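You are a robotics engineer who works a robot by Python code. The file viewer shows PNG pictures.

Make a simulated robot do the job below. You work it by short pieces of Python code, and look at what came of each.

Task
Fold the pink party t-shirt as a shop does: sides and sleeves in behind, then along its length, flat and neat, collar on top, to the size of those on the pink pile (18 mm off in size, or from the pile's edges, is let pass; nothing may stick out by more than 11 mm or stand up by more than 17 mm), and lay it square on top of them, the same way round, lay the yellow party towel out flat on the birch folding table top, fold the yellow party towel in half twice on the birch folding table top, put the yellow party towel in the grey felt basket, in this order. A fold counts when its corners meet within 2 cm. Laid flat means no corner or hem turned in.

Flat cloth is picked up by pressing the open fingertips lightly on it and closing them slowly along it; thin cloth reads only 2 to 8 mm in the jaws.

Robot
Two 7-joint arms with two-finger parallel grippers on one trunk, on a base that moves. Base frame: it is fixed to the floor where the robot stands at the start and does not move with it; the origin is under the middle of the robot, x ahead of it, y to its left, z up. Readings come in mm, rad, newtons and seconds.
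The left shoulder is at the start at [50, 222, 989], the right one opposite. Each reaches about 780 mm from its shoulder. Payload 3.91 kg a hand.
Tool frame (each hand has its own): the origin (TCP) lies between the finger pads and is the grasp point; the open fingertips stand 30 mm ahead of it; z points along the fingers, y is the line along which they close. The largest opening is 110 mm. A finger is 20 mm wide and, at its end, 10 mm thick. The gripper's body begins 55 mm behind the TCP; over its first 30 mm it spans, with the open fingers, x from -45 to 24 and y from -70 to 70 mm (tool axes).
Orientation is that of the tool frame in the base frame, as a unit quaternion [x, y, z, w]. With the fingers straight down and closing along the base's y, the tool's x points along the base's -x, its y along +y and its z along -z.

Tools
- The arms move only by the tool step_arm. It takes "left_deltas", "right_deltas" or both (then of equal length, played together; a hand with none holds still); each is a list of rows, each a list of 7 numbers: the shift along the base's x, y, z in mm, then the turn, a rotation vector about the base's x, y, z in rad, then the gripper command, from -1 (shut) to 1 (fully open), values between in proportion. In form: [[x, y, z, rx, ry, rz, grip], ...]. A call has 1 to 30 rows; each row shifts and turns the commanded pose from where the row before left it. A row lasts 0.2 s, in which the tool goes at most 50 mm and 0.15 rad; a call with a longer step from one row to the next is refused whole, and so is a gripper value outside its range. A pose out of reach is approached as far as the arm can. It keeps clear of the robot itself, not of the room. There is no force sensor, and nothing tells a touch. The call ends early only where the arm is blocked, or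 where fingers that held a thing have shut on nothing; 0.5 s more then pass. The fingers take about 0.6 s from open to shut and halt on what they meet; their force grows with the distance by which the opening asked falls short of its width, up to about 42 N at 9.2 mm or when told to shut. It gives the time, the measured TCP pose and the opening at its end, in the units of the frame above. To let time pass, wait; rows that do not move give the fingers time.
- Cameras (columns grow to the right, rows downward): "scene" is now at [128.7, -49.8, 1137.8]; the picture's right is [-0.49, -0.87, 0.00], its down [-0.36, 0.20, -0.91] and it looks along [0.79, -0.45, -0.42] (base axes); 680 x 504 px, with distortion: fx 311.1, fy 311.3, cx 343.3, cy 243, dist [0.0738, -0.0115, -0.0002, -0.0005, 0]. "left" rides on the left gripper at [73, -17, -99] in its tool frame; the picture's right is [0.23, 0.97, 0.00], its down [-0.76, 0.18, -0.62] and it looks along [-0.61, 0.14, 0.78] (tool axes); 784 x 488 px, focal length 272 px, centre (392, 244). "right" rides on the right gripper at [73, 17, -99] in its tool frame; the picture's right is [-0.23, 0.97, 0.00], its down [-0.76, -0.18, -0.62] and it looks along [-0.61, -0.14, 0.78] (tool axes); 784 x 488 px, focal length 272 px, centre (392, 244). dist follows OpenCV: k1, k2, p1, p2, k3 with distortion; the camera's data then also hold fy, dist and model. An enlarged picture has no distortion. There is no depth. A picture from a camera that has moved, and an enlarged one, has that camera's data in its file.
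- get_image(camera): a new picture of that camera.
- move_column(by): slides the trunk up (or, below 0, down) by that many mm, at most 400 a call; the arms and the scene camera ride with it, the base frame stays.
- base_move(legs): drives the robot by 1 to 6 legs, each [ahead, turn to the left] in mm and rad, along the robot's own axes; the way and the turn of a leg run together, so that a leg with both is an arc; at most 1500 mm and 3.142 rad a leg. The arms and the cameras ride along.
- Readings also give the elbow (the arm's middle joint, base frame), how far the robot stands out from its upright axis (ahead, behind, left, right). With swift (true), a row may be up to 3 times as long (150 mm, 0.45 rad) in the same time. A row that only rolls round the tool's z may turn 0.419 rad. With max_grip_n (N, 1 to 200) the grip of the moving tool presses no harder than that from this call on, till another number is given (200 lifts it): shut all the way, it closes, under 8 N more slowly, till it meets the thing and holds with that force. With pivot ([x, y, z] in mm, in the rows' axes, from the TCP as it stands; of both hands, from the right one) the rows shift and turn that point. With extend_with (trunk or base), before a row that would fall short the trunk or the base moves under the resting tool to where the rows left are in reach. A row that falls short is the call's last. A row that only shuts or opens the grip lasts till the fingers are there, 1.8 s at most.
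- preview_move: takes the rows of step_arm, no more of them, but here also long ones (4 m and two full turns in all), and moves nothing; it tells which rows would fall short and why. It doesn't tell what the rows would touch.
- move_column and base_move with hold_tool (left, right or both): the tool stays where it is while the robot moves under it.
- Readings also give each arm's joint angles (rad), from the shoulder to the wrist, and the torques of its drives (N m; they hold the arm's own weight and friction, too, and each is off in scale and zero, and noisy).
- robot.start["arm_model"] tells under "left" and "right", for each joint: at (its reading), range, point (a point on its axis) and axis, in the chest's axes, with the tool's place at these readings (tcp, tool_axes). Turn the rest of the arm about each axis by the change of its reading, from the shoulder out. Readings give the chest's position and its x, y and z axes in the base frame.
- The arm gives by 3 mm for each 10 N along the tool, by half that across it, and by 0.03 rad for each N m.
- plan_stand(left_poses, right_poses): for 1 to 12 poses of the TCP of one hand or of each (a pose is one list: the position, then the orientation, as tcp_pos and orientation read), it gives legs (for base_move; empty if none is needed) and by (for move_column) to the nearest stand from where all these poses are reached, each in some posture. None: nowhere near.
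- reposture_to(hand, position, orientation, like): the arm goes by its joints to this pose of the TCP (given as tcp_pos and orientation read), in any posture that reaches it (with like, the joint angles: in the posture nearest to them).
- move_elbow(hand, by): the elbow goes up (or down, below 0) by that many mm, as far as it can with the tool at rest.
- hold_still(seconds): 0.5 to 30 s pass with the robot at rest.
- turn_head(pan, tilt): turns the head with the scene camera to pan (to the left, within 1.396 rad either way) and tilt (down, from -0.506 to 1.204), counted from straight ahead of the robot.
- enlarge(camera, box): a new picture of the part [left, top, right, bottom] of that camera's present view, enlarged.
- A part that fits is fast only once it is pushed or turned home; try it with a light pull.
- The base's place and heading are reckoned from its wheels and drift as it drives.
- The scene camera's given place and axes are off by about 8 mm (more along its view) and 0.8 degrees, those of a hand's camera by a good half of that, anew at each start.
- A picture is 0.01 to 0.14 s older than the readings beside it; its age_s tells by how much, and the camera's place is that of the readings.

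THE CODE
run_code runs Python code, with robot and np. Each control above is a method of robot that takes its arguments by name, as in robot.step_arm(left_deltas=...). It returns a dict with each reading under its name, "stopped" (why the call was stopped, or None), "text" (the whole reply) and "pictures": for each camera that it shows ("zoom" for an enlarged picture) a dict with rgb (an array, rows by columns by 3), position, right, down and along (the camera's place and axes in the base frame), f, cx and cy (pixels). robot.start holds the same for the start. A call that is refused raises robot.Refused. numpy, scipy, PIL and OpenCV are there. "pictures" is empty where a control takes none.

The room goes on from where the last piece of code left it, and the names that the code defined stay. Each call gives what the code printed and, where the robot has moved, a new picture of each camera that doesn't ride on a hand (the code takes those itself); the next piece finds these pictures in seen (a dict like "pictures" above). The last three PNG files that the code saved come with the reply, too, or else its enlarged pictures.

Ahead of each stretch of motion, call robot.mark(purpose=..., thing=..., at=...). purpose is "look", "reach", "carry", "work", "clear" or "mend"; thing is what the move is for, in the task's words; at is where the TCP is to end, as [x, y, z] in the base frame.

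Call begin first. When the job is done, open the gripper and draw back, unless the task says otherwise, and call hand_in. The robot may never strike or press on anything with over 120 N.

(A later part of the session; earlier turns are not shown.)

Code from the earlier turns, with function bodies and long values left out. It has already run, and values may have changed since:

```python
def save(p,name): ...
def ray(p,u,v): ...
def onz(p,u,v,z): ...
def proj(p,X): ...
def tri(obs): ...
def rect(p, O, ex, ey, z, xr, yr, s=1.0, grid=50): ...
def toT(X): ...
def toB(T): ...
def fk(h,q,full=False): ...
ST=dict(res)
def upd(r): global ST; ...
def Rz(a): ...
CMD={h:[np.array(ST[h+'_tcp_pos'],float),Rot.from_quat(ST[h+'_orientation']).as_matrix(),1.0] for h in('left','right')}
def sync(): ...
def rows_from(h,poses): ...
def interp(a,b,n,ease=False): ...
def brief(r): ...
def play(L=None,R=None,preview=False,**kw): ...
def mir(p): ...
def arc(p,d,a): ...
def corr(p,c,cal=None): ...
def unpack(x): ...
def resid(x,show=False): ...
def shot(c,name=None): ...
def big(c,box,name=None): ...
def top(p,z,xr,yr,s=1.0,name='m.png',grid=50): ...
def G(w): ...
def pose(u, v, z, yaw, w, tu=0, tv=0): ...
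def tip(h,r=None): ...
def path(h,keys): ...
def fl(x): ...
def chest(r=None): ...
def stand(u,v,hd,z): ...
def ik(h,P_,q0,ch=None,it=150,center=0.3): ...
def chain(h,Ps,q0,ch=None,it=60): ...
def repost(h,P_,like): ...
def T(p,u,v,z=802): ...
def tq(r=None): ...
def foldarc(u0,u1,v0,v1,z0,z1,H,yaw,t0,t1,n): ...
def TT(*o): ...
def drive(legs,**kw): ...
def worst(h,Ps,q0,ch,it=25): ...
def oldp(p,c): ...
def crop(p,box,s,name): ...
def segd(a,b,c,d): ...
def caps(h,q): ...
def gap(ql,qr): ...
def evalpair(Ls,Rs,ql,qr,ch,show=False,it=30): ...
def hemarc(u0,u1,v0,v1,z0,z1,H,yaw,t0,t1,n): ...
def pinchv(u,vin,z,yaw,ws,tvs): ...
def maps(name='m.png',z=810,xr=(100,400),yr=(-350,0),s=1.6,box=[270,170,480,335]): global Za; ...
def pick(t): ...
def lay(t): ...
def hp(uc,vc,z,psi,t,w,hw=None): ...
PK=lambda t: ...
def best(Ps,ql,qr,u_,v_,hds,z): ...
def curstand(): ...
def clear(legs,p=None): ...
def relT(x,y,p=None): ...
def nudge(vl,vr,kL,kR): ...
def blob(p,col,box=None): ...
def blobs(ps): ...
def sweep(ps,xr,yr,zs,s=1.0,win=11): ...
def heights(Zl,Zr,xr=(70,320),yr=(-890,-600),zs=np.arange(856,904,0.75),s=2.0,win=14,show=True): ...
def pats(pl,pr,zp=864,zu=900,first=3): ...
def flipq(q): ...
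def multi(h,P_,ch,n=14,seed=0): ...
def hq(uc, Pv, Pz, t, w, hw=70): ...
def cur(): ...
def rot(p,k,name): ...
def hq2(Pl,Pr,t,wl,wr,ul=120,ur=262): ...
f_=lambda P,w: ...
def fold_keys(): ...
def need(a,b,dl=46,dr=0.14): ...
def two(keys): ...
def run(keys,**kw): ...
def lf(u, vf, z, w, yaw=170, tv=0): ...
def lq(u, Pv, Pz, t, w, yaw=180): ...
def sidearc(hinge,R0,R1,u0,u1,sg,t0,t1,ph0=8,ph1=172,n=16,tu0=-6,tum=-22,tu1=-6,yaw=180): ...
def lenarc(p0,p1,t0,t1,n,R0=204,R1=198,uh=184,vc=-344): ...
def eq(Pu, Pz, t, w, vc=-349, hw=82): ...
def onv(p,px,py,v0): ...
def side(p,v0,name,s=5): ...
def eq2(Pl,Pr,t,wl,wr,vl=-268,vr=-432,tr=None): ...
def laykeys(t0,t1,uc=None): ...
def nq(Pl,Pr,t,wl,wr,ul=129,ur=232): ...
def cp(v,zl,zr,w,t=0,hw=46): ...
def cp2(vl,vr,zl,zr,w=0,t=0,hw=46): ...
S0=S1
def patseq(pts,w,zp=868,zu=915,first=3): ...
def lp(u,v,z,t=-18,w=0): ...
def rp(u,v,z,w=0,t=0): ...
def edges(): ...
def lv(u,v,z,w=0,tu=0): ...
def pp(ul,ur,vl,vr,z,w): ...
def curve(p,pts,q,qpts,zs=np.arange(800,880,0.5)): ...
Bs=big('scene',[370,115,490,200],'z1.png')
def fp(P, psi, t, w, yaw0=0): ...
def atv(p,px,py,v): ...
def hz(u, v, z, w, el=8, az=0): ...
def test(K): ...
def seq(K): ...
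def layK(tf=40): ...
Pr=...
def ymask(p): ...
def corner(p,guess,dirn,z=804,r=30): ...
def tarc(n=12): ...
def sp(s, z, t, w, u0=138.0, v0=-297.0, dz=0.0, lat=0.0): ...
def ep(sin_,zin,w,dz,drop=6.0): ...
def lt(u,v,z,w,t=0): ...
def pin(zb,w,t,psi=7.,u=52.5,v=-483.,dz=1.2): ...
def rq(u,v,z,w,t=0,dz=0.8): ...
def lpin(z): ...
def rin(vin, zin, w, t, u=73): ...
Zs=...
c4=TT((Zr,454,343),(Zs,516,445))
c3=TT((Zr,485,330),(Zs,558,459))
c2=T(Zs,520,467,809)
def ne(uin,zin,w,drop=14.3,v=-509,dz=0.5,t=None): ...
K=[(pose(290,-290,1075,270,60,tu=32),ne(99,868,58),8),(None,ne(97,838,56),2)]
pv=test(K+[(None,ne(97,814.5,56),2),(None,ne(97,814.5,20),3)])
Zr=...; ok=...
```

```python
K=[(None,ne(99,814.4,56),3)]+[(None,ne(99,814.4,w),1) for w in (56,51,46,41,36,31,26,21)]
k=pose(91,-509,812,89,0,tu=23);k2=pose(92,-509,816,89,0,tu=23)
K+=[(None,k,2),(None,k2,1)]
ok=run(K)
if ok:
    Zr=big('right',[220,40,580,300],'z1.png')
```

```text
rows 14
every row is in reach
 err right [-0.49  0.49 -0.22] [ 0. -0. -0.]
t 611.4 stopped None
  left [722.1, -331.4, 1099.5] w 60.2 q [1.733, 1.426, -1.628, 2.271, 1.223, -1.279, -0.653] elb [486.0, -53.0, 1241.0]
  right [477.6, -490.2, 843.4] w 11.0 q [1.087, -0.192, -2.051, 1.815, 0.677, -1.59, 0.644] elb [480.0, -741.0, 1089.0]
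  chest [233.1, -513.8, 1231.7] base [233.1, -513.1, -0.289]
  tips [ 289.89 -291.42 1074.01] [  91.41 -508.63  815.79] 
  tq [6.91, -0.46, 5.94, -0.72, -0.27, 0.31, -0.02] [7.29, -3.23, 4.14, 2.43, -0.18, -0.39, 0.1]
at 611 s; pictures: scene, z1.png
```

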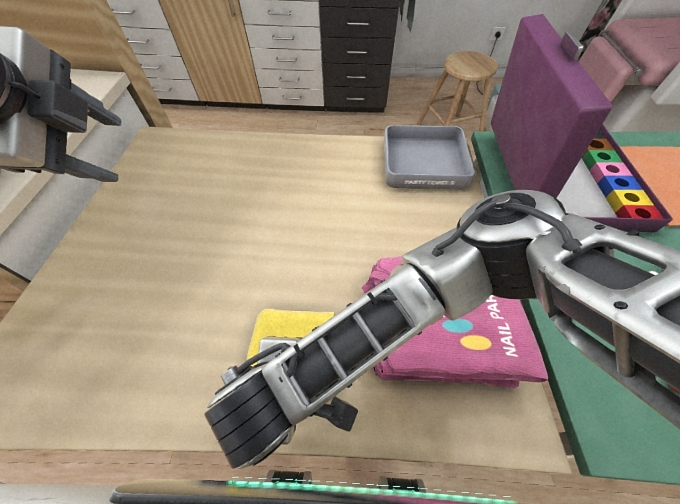

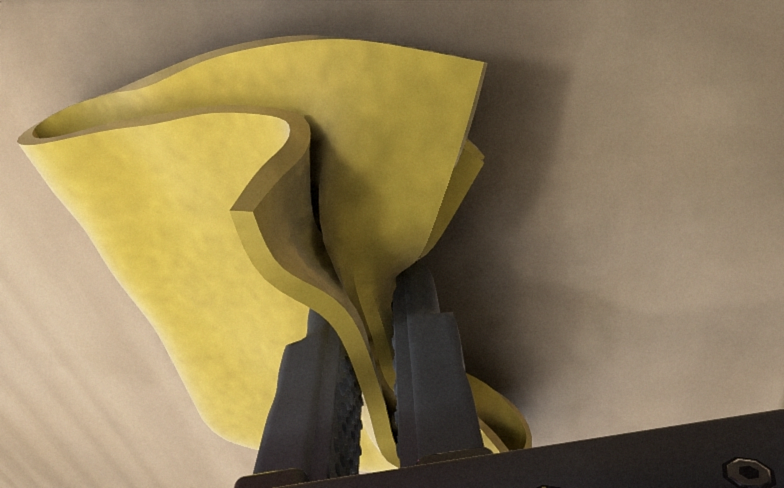

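```python
robot.mark(purpose='carry',thing='yellow party towel',at=list(pose(570,-778,825,89,0,tu=32)[0]))
K=[(None,pose(130,-509,885,89,0,tu=28),3),(None,pose(240,-540,990,89,0,tu=36),4),(None,pose(470,-720,1075,89,0,tu=48),8)]
ok=run(K)
if ok:
    Pr=shot('right','r.png');Zs=big('scene',[370,40,560,200],'z1.png');Pl=shot('left','l.png')
```

```text
rows 15
every row is in reach
 err right [-0.06  0.72 -0.07] [0.   0.01 0.  ]
t 615.0 stopped None
  left [722.2, -331.2, 1099.4] w 60.2 q [1.74, 1.426, -1.634, 2.271, 1.225, -1.279, -0.653] elb [486.0, -53.0, 1241.0]
  right [777.4, -789.8, 1095.0] w 10.5 q [1.646, 0.555, -1.698, 1.667, 0.829, -1.148, -0.255] elb [431.0, -949.0, 1249.0]
  chest [233.2, -513.7, 1231.5] base [233.1, -513.1, -0.289]
  tips [ 289.95 -291.28 1073.91] [ 469.63 -719.24 1074.79] 
  tq [6.87, -0.93, 5.94, -0.78, -0.25, 0.31, -0.05] [13.32, -0.08, 6.06, -0.05, -0.79, 0.06, 0.13]
at 615 s; pictures: scene, r.png, z1.png, l.png
```

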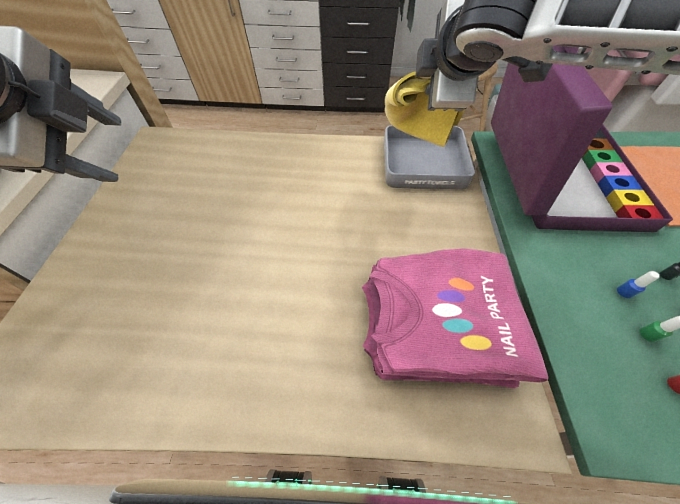

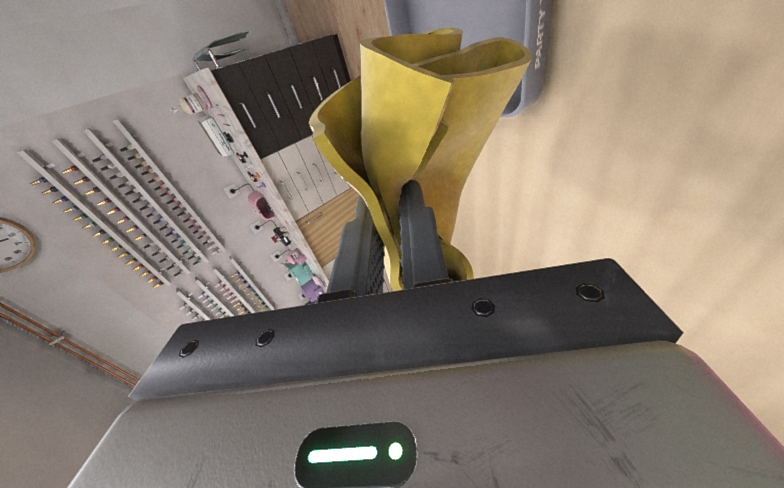

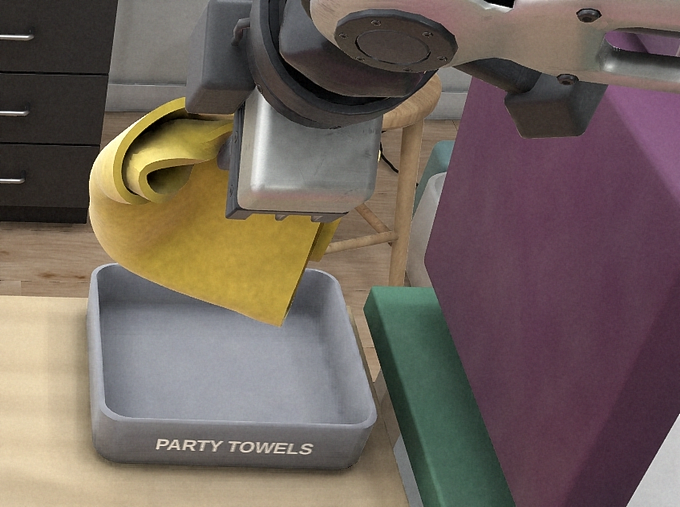

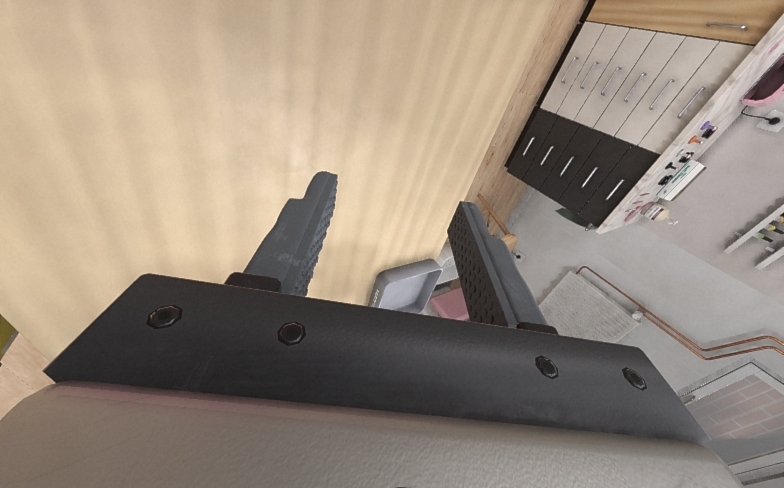

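```python
S=shot('scene');Zr=big('right',[290,10,560,300],'z1.png')
print('low corner',TT((Pr,530,52),(Zs,280,325)),'top leaf corner',TT((Pr,462,33),(Zs,318,260)))
print('spine far corner',[np.round(T(Zs,115,258,z)) for z in (980,1000,1020)])
print('case foot near-left',[np.round(T(S,533,226,z)) for z in (760,780,800)],'lid bottom far',[np.round(T(Zs,425,260,z)) for z in (830,850,870)])
print('green edge',[np.round(T(S,473,133,z)) for z in (760,780,800)],[np.round(T(S,585,480,z)) for z in (760,780,800)])
print('lid top near',[np.round(T(S,565,112,z)) for z in (1000,1050,1100,1130)]);print('lid top far',[np.round(T(S,520,18,z)) for z in (1000,1050,1100,1130)])
print('basket rim',TT((Pl,432,260),(Zs,335,272)),TT((Pl,377,277),(Zs,104,415)))
Bl=big('left',[355,245,465,315],'z2.png')
```

```text
low corner (array([ 447.3, -762.2,  976.6]), [0.4, 0.4]) top leaf corner (array([ 469.7, -779.5, 1003.4]), [0.1, 0.1])
spine far corner [array([ 504., -672.,  980.]), array([ 473., -668., 1000.]), array([ 443., -663., 1020.])]
case foot near-left [array([  438., -1019.,   760.]), array([  422., -1004.,   780.]), array([ 406., -990.,  800.])] lid bottom far [array([ 734., -967.,  830.]), array([ 704., -952.,  850.]), array([ 673., -937.,  870.])]
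green edge [array([ 789., -955.,  760.]), array([ 761., -943.,  780.]), array([ 732., -930.,  800.])] [array([ -25., -936.,  760.]), array([ -26., -924.,  780.]), array([ -26., -913.,  800.])]
lid top near [array([ 507., -976., 1000.]), array([ 427., -920., 1050.]), array([ 347., -863., 1100.]), array([ 298., -829., 1130.])]
lid top far [array([  908., -1008.,  1000.]), array([ 768., -946., 1050.]), array([ 629., -885., 1100.]), array([ 545., -848., 1130.])]
basket rim (array([ 1048.1, -1021.8,   574.3]), [24.9, 24.9]) (array([ 516.1, -681.9,  829.6]), [13.0, 13.0])
at 615 s; pictures: z1.png, z2.png
```

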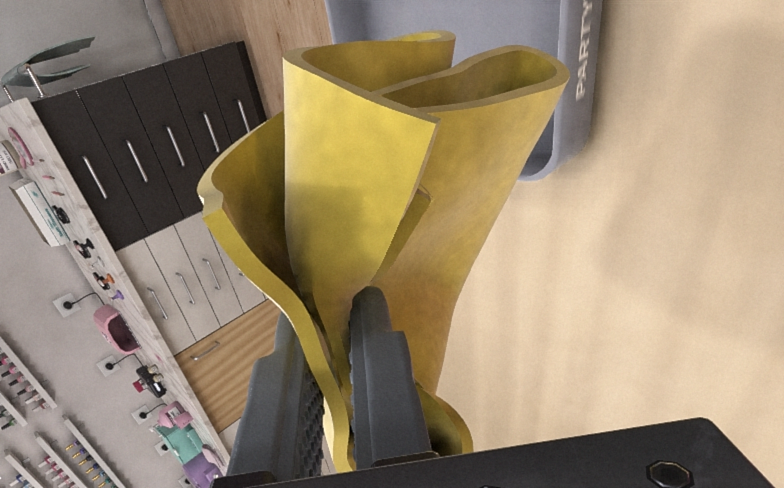

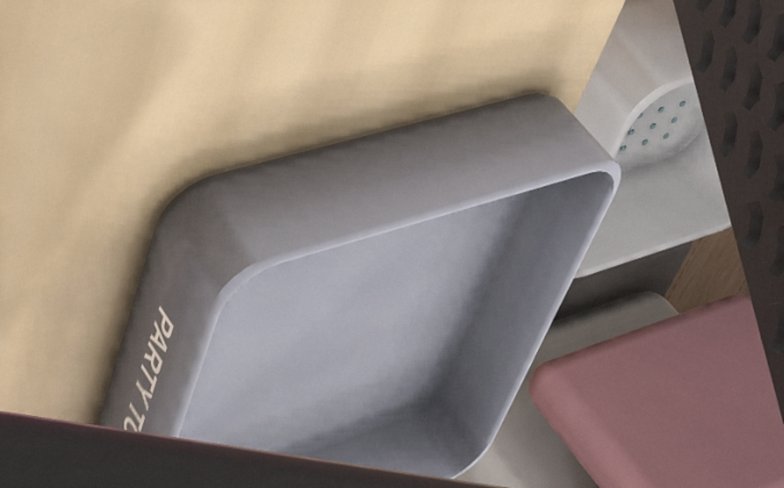

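```python
print('rim FL',TT((Bl,615,170),(Zs,98,272)),'rim NL',TT((Bl,232,280),(Zs,102,408)))
robot.mark(purpose='carry',thing='yellow party towel',at=list(pose(570,-780,825,89,0,tu=32)[0]))
K=[(None,pose(652,-780,1098,89,0,tu=66),6)]
ok=run(K)
if ok:
    r=upd(robot.move_column(by=-150));brief(r);print(r['stopped'])
    for h in ('left','right'): CMD[h][0]=CMD[h][0]+np.array([0,0,-150.])
    print(tip('left'),tip('right'),[np.array(ST[h+'_tcp_pos'])-CMD[h][0] for h in ('left','right')])
    Zr=big('right',[230,0,600,300],'z1.png');S=shot('scene');Pl=shot('left')
```

```text
rim FL (array([ 694.9, -688.2,  844.7]), [4.2, 4.2]) rim NL (array([ 518.6, -680.8,  850.3]), [0.5, 0.5])
rows 6
every row is in reach
 err right [-0.37  0.94 -1.3 ] [ 0.  0. -0.]
t 617.1 stopped None
  left [722.2, -331.4, 1099.4] w 60.2 q [1.74, 1.426, -1.634, 2.271, 1.223, -1.279, -0.651] elb [486.0, -53.0, 1241.0]
  right [932.1, -893.8, 1108.9] w 10.5 q [1.529, 0.279, -1.676, 0.759, 0.73, -0.539, -0.531] elb [480.0, -884.0, 1217.0]
  chest [233.2, -513.8, 1231.6] base [233.1, -513.1, -0.289]
  tips [ 289.99 -291.39 1073.91] [ 651.34 -779.18 1096.58] 
  tq [6.83, -0.55, 5.95, -0.87, -0.22, 0.37, -0.07] [17.19, 0.73, 4.23, -0.14, -0.41, 0.38, 0.12]
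t 619.6 stopped None
  left [722.8, -331.5, 949.5] w 60.2 q [1.754, 1.424, -1.649, 2.269, 1.225, -1.276, -0.653] elb [486.0, -53.0, 1092.0]
  right [931.3, -894.1, 959.9] w 10.5 q [1.546, 0.283, -1.716, 0.768, 0.747, -0.534, -0.506] elb [480.0, -885.0, 1072.0]
  chest [233.3, -513.8, 1081.6] base [233.1, -513.1, -0.289]
None
[ 290.59 -291.33  924.01] [ 650.65 -779.68  947.58] [array([ 0.32, -1.43, -0.94]), array([-1.17,  0.64, -0.3 ])]
at 620 s; pictures: scene, z1.png
```

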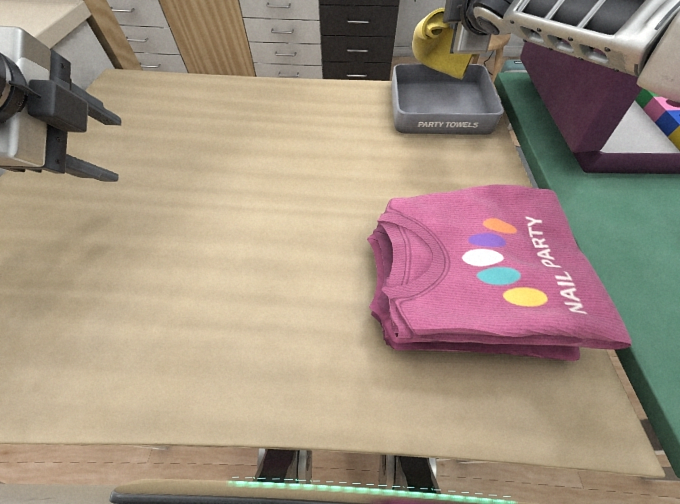

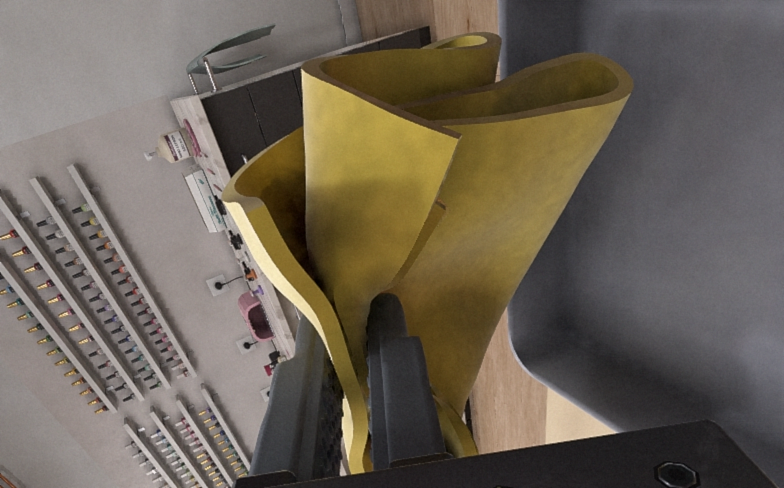

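```python
Zs2=big('scene',[385,0,515,140],'z1.png');Pr=shot('right','r.png')
print(toT(np.array(Pr['position'])),toT(np.array(Zs2['position'])))
```

```text
[ 525.29 -851.04  983.59] [ -33.86 -592.57 1187.42]
at 620 s; pictures: z1.png, r.png
```

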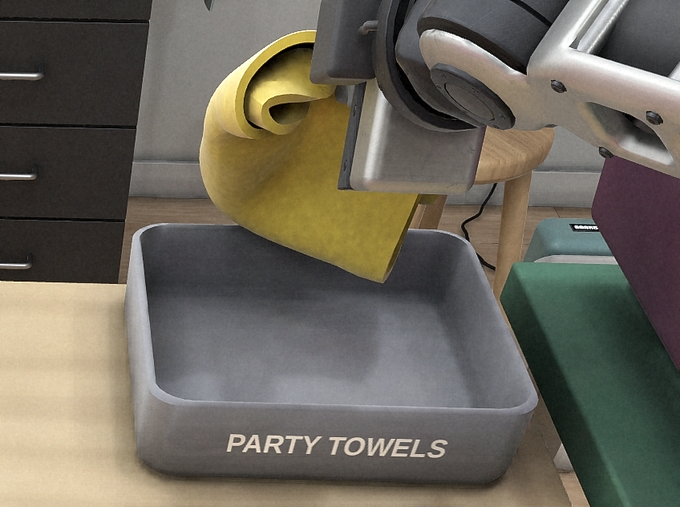

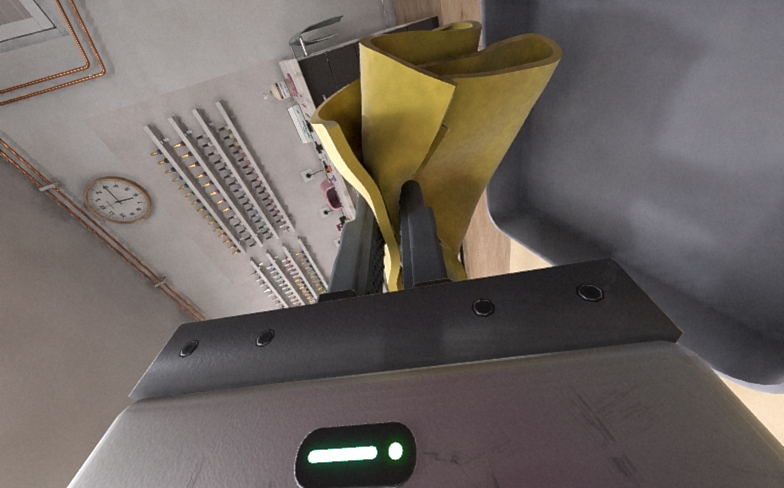

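```python
print('low corner',TT((Pr,560,50),(Zs2,385,282)))
print('top leaf corner',[np.round(T(Pr,481,25,z)) for z in (865,875,885)])
print('rim FL',TT((Pr,492,222),(Zs2,140,228)))
for n,a in [('FL',(140,230)),('FR',(468,240)),('NL',(160,395)),('NR',(530,402)),('near in',(340,405)),('far in',(300,229)),('left in',(143,300)),('right in',(497,315))]: print(n,[np.round(T(Zs2,*a,z))[:2] for z in (846,850)])
print('far rim r-cam',[np.round(T(Pr,486,60,z))[:2] for z in (846,850)],'left rim',[np.round(T(Pr,560,260,z))[:2] for z in (846,850)])
curve(Zs2,[(240,225),(210,195),(300,252)],Pr,[(560,50),(530,110),(495,175),(470,225),(458,255)],zs=np.arange(840,940,0.5));
```

```text
low corner (array([ 644.9, -822.8,  840.8]), [1.7, 1.7])
top leaf corner [array([ 676., -840.,  865.]), array([ 663., -841.,  875.]), array([ 651., -842.,  885.])]
rim FL (array([ 697.7, -687.8,  842.9]), [0.7, 0.7])
FL [array([ 687., -687.]), array([ 679., -686.])]
FR [array([ 681., -877.]), array([ 673., -874.])]
NL [array([ 518., -685.]), array([ 511., -684.])]
NR [array([ 517., -871.]), array([ 511., -868.])]
near in [array([ 512., -775.]), array([ 505., -773.])]
far in [array([ 691., -781.]), array([ 683., -779.])]
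left in [array([ 609., -683.]), array([ 601., -682.])]
right in [array([ 599., -874.]), array([ 592., -871.])]
far rim r-cam [array([ 697., -820.]), array([ 692., -821.])] left rim [array([ 623., -695.]), array([ 620., -699.])]
(240, 225) [ 683.4 -743.8  851.5] 0.4
(210, 195) [ 682.7 -723.3  868. ] 0.2
(300, 252) [ 668.4 -778.2  844. ] 0.4
at 620 s; pictures: none, as the robot has not moved
```

```python
P=[(657,-781,928,95,67,2),(667,-782,912,97,68,2),(652,-783,897,95,59,2),(626,-783,876,92,49,2),(600,-783,852,90,40,2),(577,-783,826,89,33,3)]
K=[(None,pose(u,v,z,y,0,tu=t),n) for u,v,z,y,t,n in P]
robot.mark(purpose='carry',thing='yellow party towel',at=list(K[-1][1][0]))
ok=run(K)
if ok:
    Zr=big('right',[150,0,600,300],'z1.png');Zs2=big('scene',[385,30,515,140],'z2.png')
```

```text
rows 13
every row is in reach
 err right [-0.48  0.8  -0.46] [0. 0. 0.]
t 623.0 stopped None
  left [722.5, -331.4, 949.4] w 60.2 q [1.754, 1.424, -1.651, 2.269, 1.225, -1.276, -0.653] elb [486.0, -53.0, 1092.0]
  right [869.5, -880.1, 850.7] w 9.5 q [1.463, 0.237, -1.627, 0.656, 1.302, -0.916, -1.049] elb [484.0, -872.0, 1048.0]
  chest [233.2, -513.8, 1081.6] base [233.1, -513.1, -0.289]
  tips [ 290.29 -291.4   923.91] [ 576.3  -782.27  825.52] 
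  tq [6.94, -0.6, 5.86, -0.6, -0.27, 0.3, -0.03] [16.11, -0.02, 3.18, -0.32, 0.14, 0.09, 0.13]
at 623 s; pictures: scene, z1.png, z2.png
```

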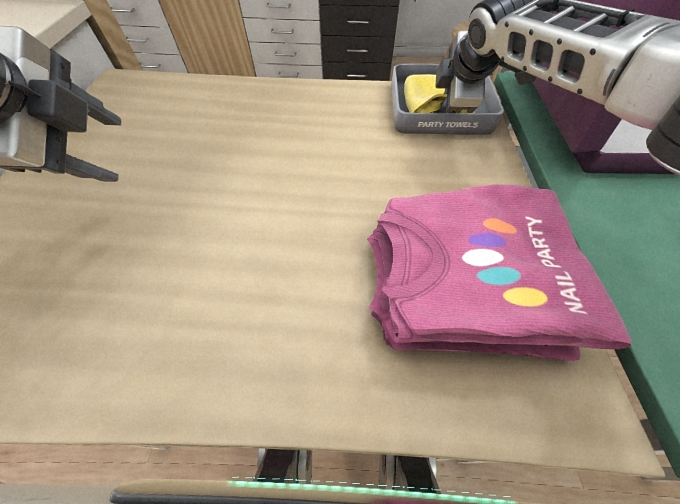

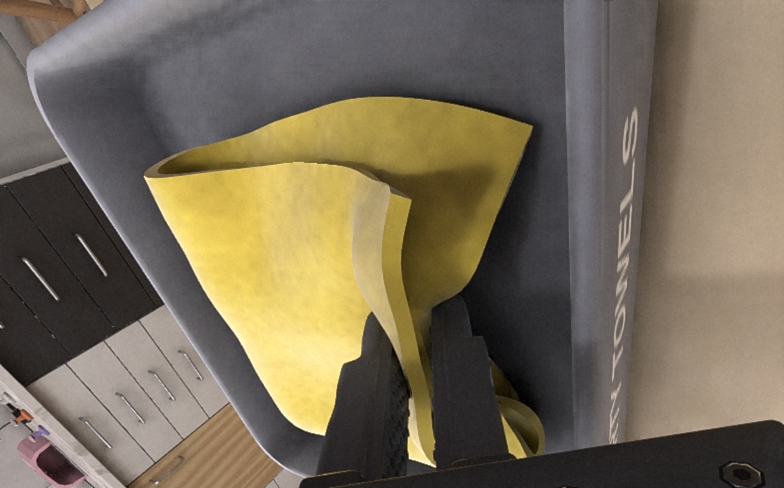

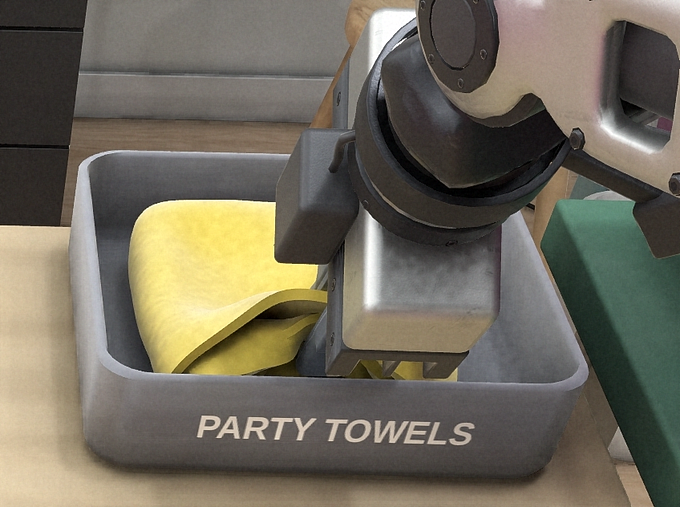

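```python
robot.mark(purpose='clear',thing='yellow party towel',at=list(pose(560,-780,930,89,50,tu=35)[0]))
K=[(None,pose(577,-783,827,89,34,tu=33),3),(None,pose(565,-783,848,89,38,tu=33),2),(None,pose(548,-783,872,89,44,tu=33),2),(None,pose(560,-778,935,89,70,tu=33),3)]
ok=run(K)
if ok:
    Zr=big('right',[300,0,700,300],'z1.png');Zs2=big('scene',[385,30,515,140],'z2.png')
```

```text
rows 10
every row is in reach
 err right [-0.98  0.82 -0.06] [-0.  0.  0.]
t 630.7 stopped None
  left [722.5, -331.5, 949.3] w 60.2 q [1.761, 1.422, -1.644, 2.267, 1.236, -1.285, -0.656] elb [486.0, -53.0, 1089.0]
  right [853.9, -870.8, 960.1] w 70.0 q [1.672, 0.335, -1.63, 0.88, 1.354, -1.117, -0.969] elb [471.0, -898.0, 1106.0]
  chest [233.2, -513.9, 1078.1] base [233.1, -513.1, -0.289]
  tips [ 290.3  -291.41  923.81] [ 558.82 -777.46  934.93] 
  tq [6.95, -0.78, 6.09, -0.75, -0.24, 0.29, -0.05] [16.45, -0.51, 4.44, -0.38, -0.16, 0.31, 0.15]
at 631 s; pictures: scene, z1.png, z2.png
```

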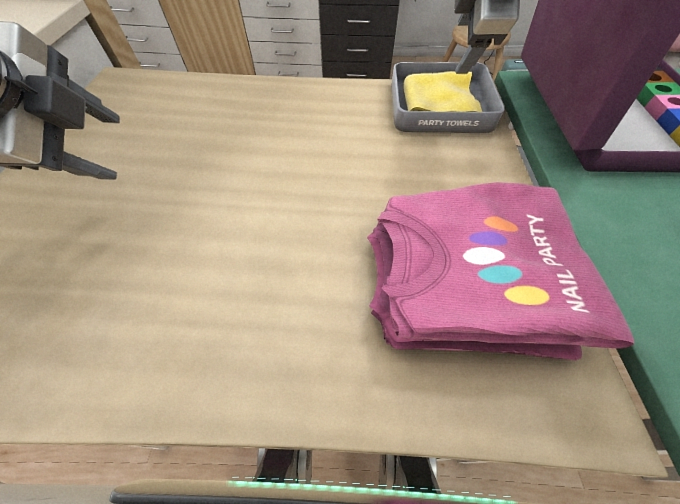

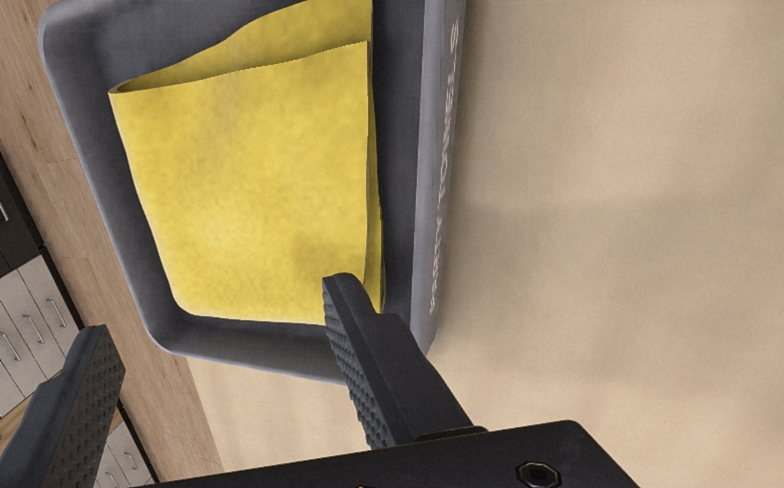

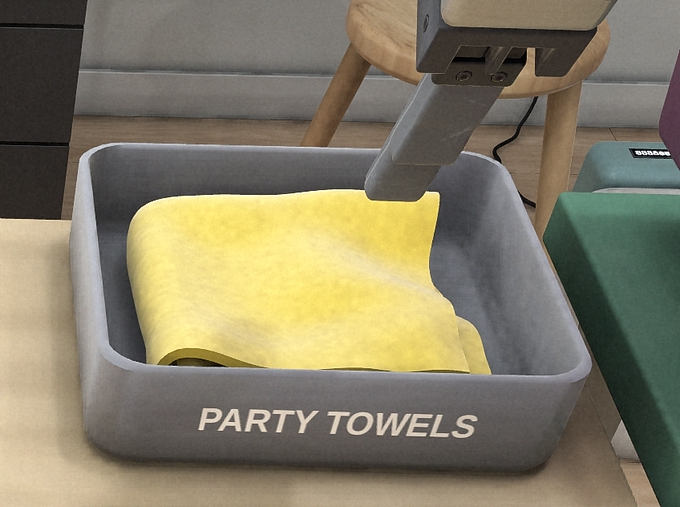

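```python
Cr=big('right',[340,0,540,124],'z1.png');Cs=big('scene',[440,60,505,120],'z2.png');Pr=shot('right')
top(Pr,818,(500,710),(-890,-670),3,'m.png',20)
```

```text
at 631 s; pictures: z1.png, z2.png, m.png
```

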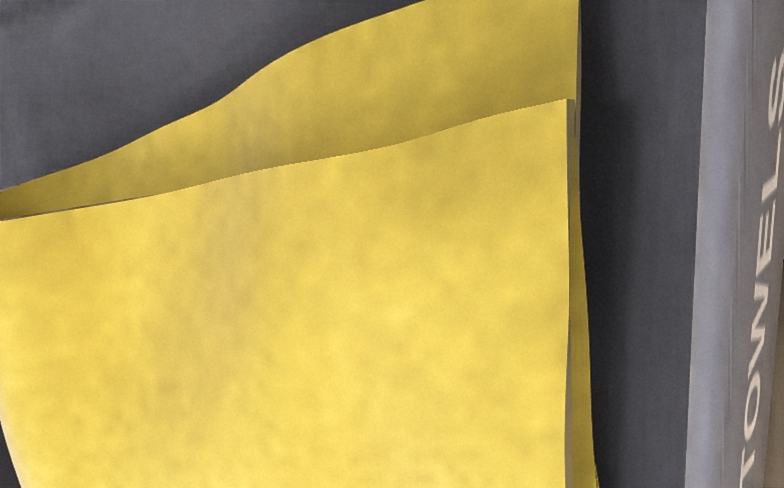

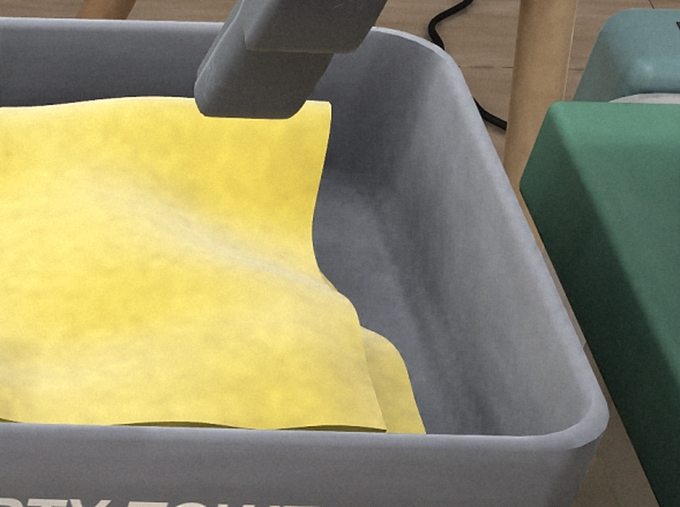

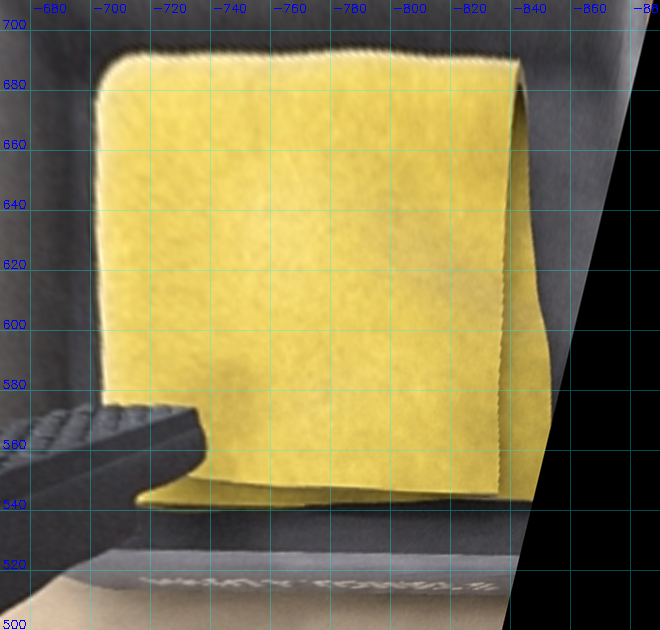

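```python
print('L4',TT((Cr,568,99),(Cs,385,428)),'far right',TT((Zr,110,93),(Cs,330,102)))
robot.mark(purpose='clear',thing='yellow party towel',at=list(pose(475,-780,975,89,100,tu=22)[0]))
ok=run([(None,pose(475,-780,975,89,100,tu=22),4)])
Pr=shot('right','r.png');g=proj(Pr,toB([545,-843,812]))[0];print(g,toT(np.array(Pr['position'])))
Cr=big('right',[int(g[0]-55),max(int(g[1]-35),0),int(g[0]+55),max(int(g[1]-35),0)+69],'z1.png');Sp=big('scene',[355,160,650,380],'z2.png')
```

```text
L4 (array([ 541.1, -836.7,  828.9]), [0.6, 0.6]) far right (array([ 661.5, -843.8,  843.2]), [1.2, 1.2])
rows 4
every row is in reach
 err right [-0.65  0.53 -0.42] [-0.  0.  0.]
t 632.0 stopped None
  left [722.6, -331.4, 949.3] w 60.2 q [1.754, 1.424, -1.649, 2.269, 1.225, -1.276, -0.653] elb [486.0, -53.0, 1091.0]
  right [776.6, -852.1, 1002.4] w 100.0 q [1.778, 0.485, -1.595, 1.187, 1.473, -1.41, -0.866] elb [440.0, -933.0, 1137.0]
  chest [233.3, -513.8, 1081.4] base [233.1, -513.1, -0.289]
  tips [ 290.38 -291.37  923.81] [ 474.17 -779.67  974.56] 
  tq [7.33, -0.66, 5.99, -0.71, -0.28, 0.24, -0.01] [15.31, -0.51, 5.26, -0.54, -0.01, 0.07, 0.03]
[369.25  45.65] [ 408.87 -850.87 1087.83]
at 632 s; pictures: scene, r.png, z1.png, z2.png
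```

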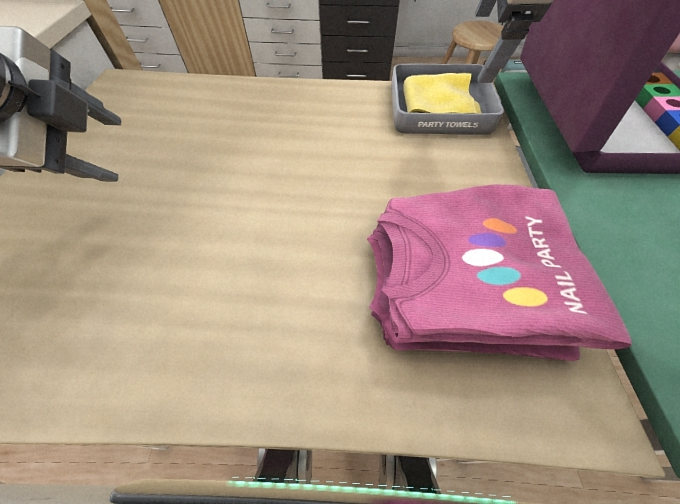

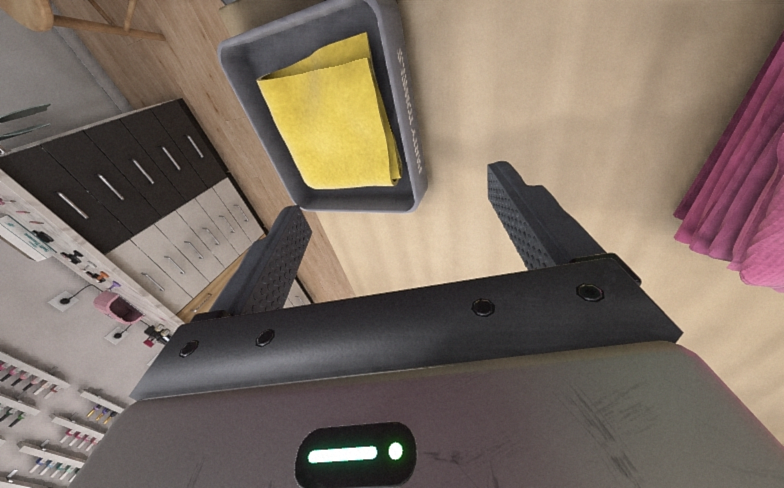

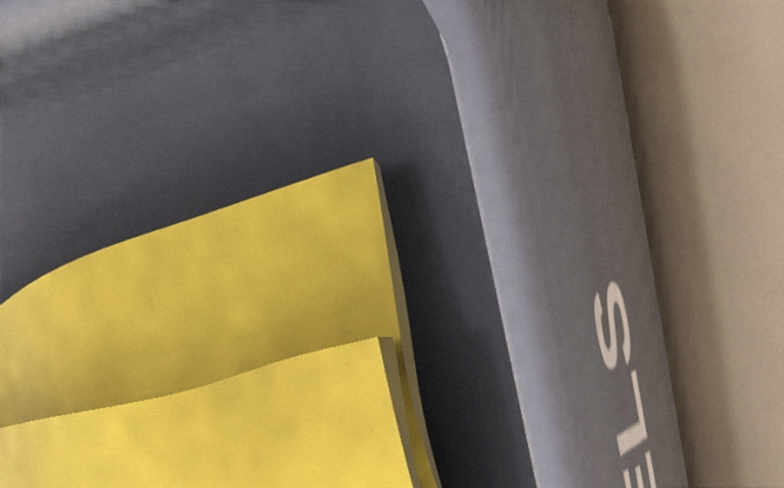

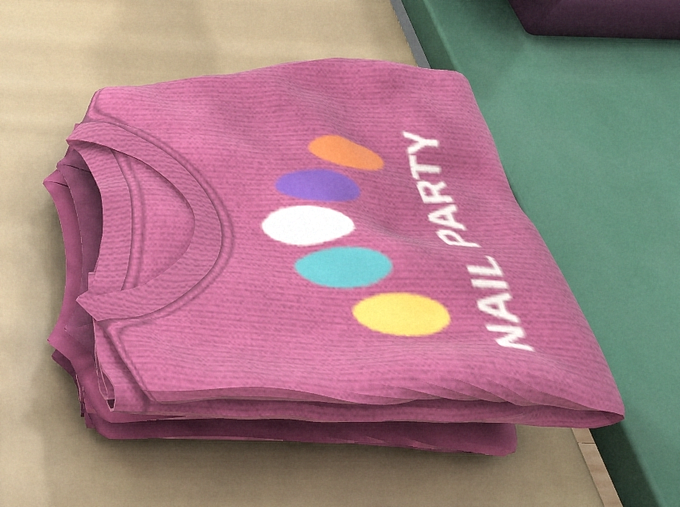

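```python
print('L4',[np.round(T(Cr,380,338,z),1) for z in (824,829)],'L3',[np.round(T(Cr,374,158,z),1) for z in (815,820,825)])
Dr=big('right',[240,10,440,215],'z1.png');top(Pr,820,(500,710),(-890,-670),3,'m.png',20)
Er=big('right',[350,60,430,200],'z2.png')
```

```text
L4 [array([ 543.8, -835.3,  824. ]), array([ 541.3, -835.6,  829. ])] L3 [array([ 543.1, -852.8,  815. ]), array([ 540.7, -852.7,  820. ]), array([ 538.2, -852.7,  825. ])]
at 632 s; pictures: z1.png, m.png, z2.png
```

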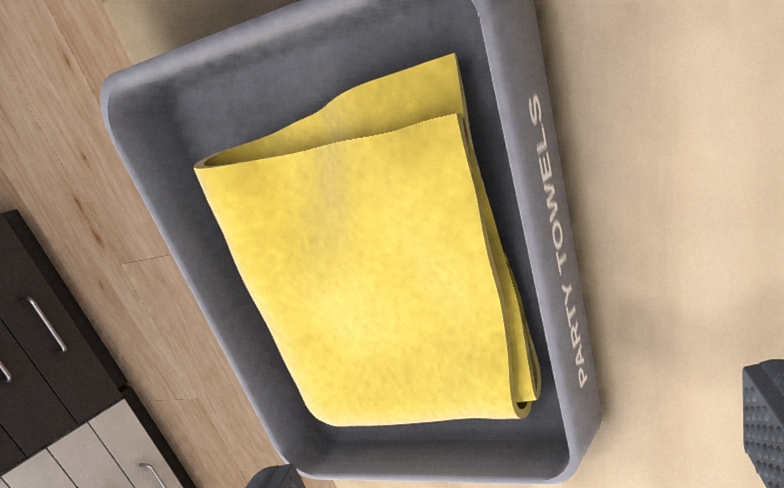

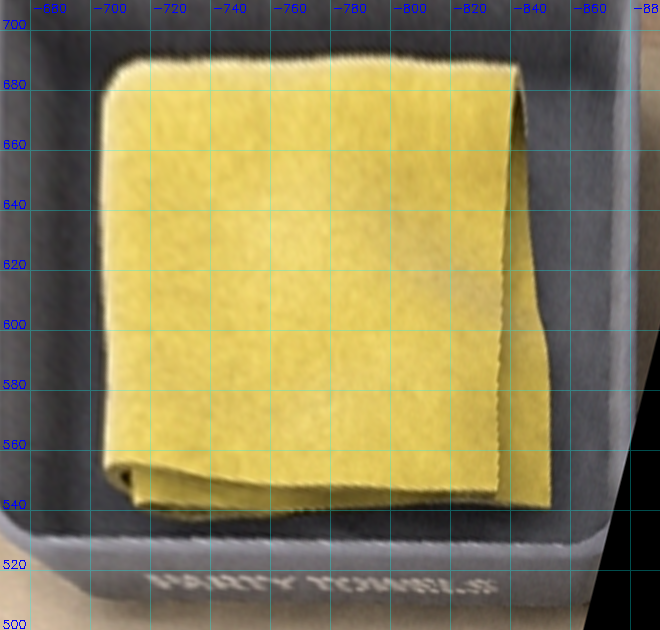

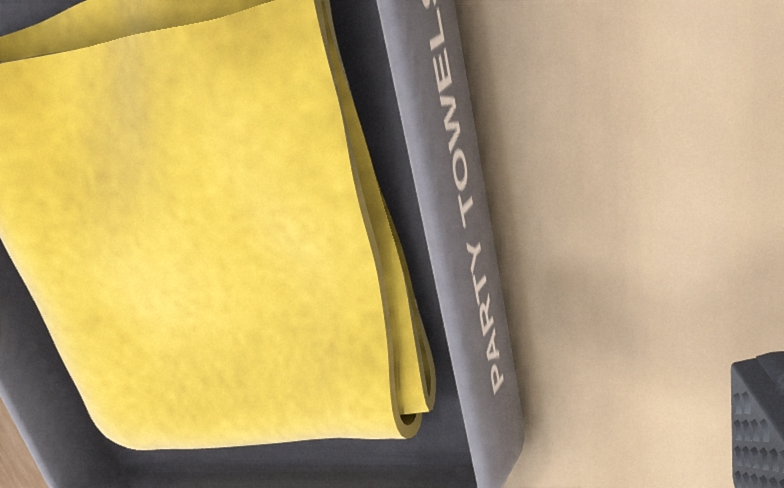

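```python
So=dict(S0);So['position']=np.array(S0['position'])+np.array([0,0,-1.1])
for n,a,b in [('Ytip',(410,143),(403,133)),('Yfoot',(444,147),(438,136)),('Pfoot',(463,257),(472,243)),('L',(484,277),(497,259)),('N',(477,369),(497,346)),('Nfoot',(512,373),(533,350)),('orange',(351,161),(346,152)),('purple',(320,198),(318,186)),('white',(309,239),(308,225)),('teal',(339,285),(344,267)),('yellow',(392,333),(402,314)),('near fold corner',(596,438),(624,415)),('far fold corner',(476,70),(462,72)),('near neck',(81,316),(75,301)),('far neck',(72,142),(67,138))]:
    print(n,TT((So,*a),(Sp,*b)))
Fr=big('right',[660,20,784,300],'z1.png')
```

```text
Ytip (array([ 221.4, -807.5,  891.6]), [0.8, 0.8])
Yfoot (array([ 218.9, -824.7,  892.6]), [0.8, 0.8])
Pfoot (array([ 159.1, -824.2,  884.1]), [0.8, 0.8])
L (array([ 146.8, -828.9,  889.6]), [0.5, 0.5])
N (array([ 102.9, -814.3,  887.2]), [0.1, 0.1])
Nfoot (array([ 102.3, -831.3,  885. ]), [0.2, 0.2])
orange (array([ 211.6, -776.1,  887. ]), [0.1, 0.1])
purple (array([ 189.5, -756.2,  886.2]), [0.1, 0.1])
white (array([ 168.6, -748.3,  881.1]), [0.0, 0.0])
teal (array([ 142.9, -758.1,  884.7]), [0.2, 0.2])
yellow (array([ 120.9, -781. ,  880.4]), [0.1, 0.1])
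near fold corner (array([  77.2, -866.9,  874.6]), [0.7, 0.7])
far fold corner (array([ 272.7, -858.4,  887.3]), [0.4, 0.4])
near neck (array([ 129.4, -630.9,  868.2]), [0.0, 0.0])
far neck (array([ 221.9, -628.1,  881.4]), [1.0, 1.0])
at 632 s; pictures: z1.png
```

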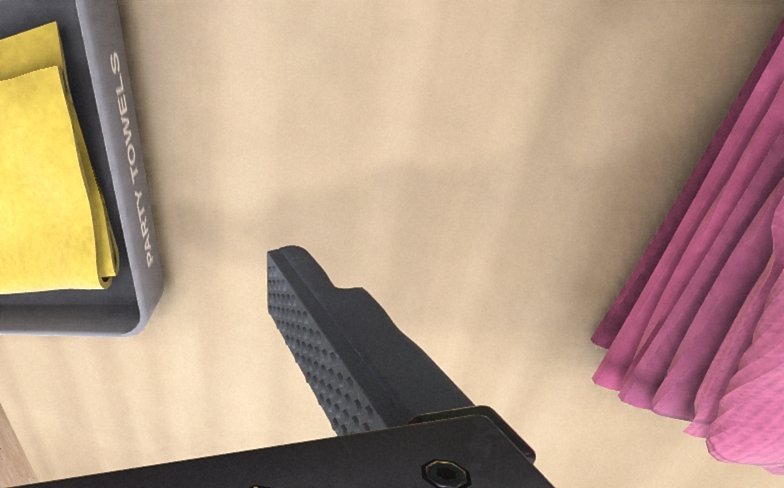

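Request:
hand_in()

```text
Handed in.
```

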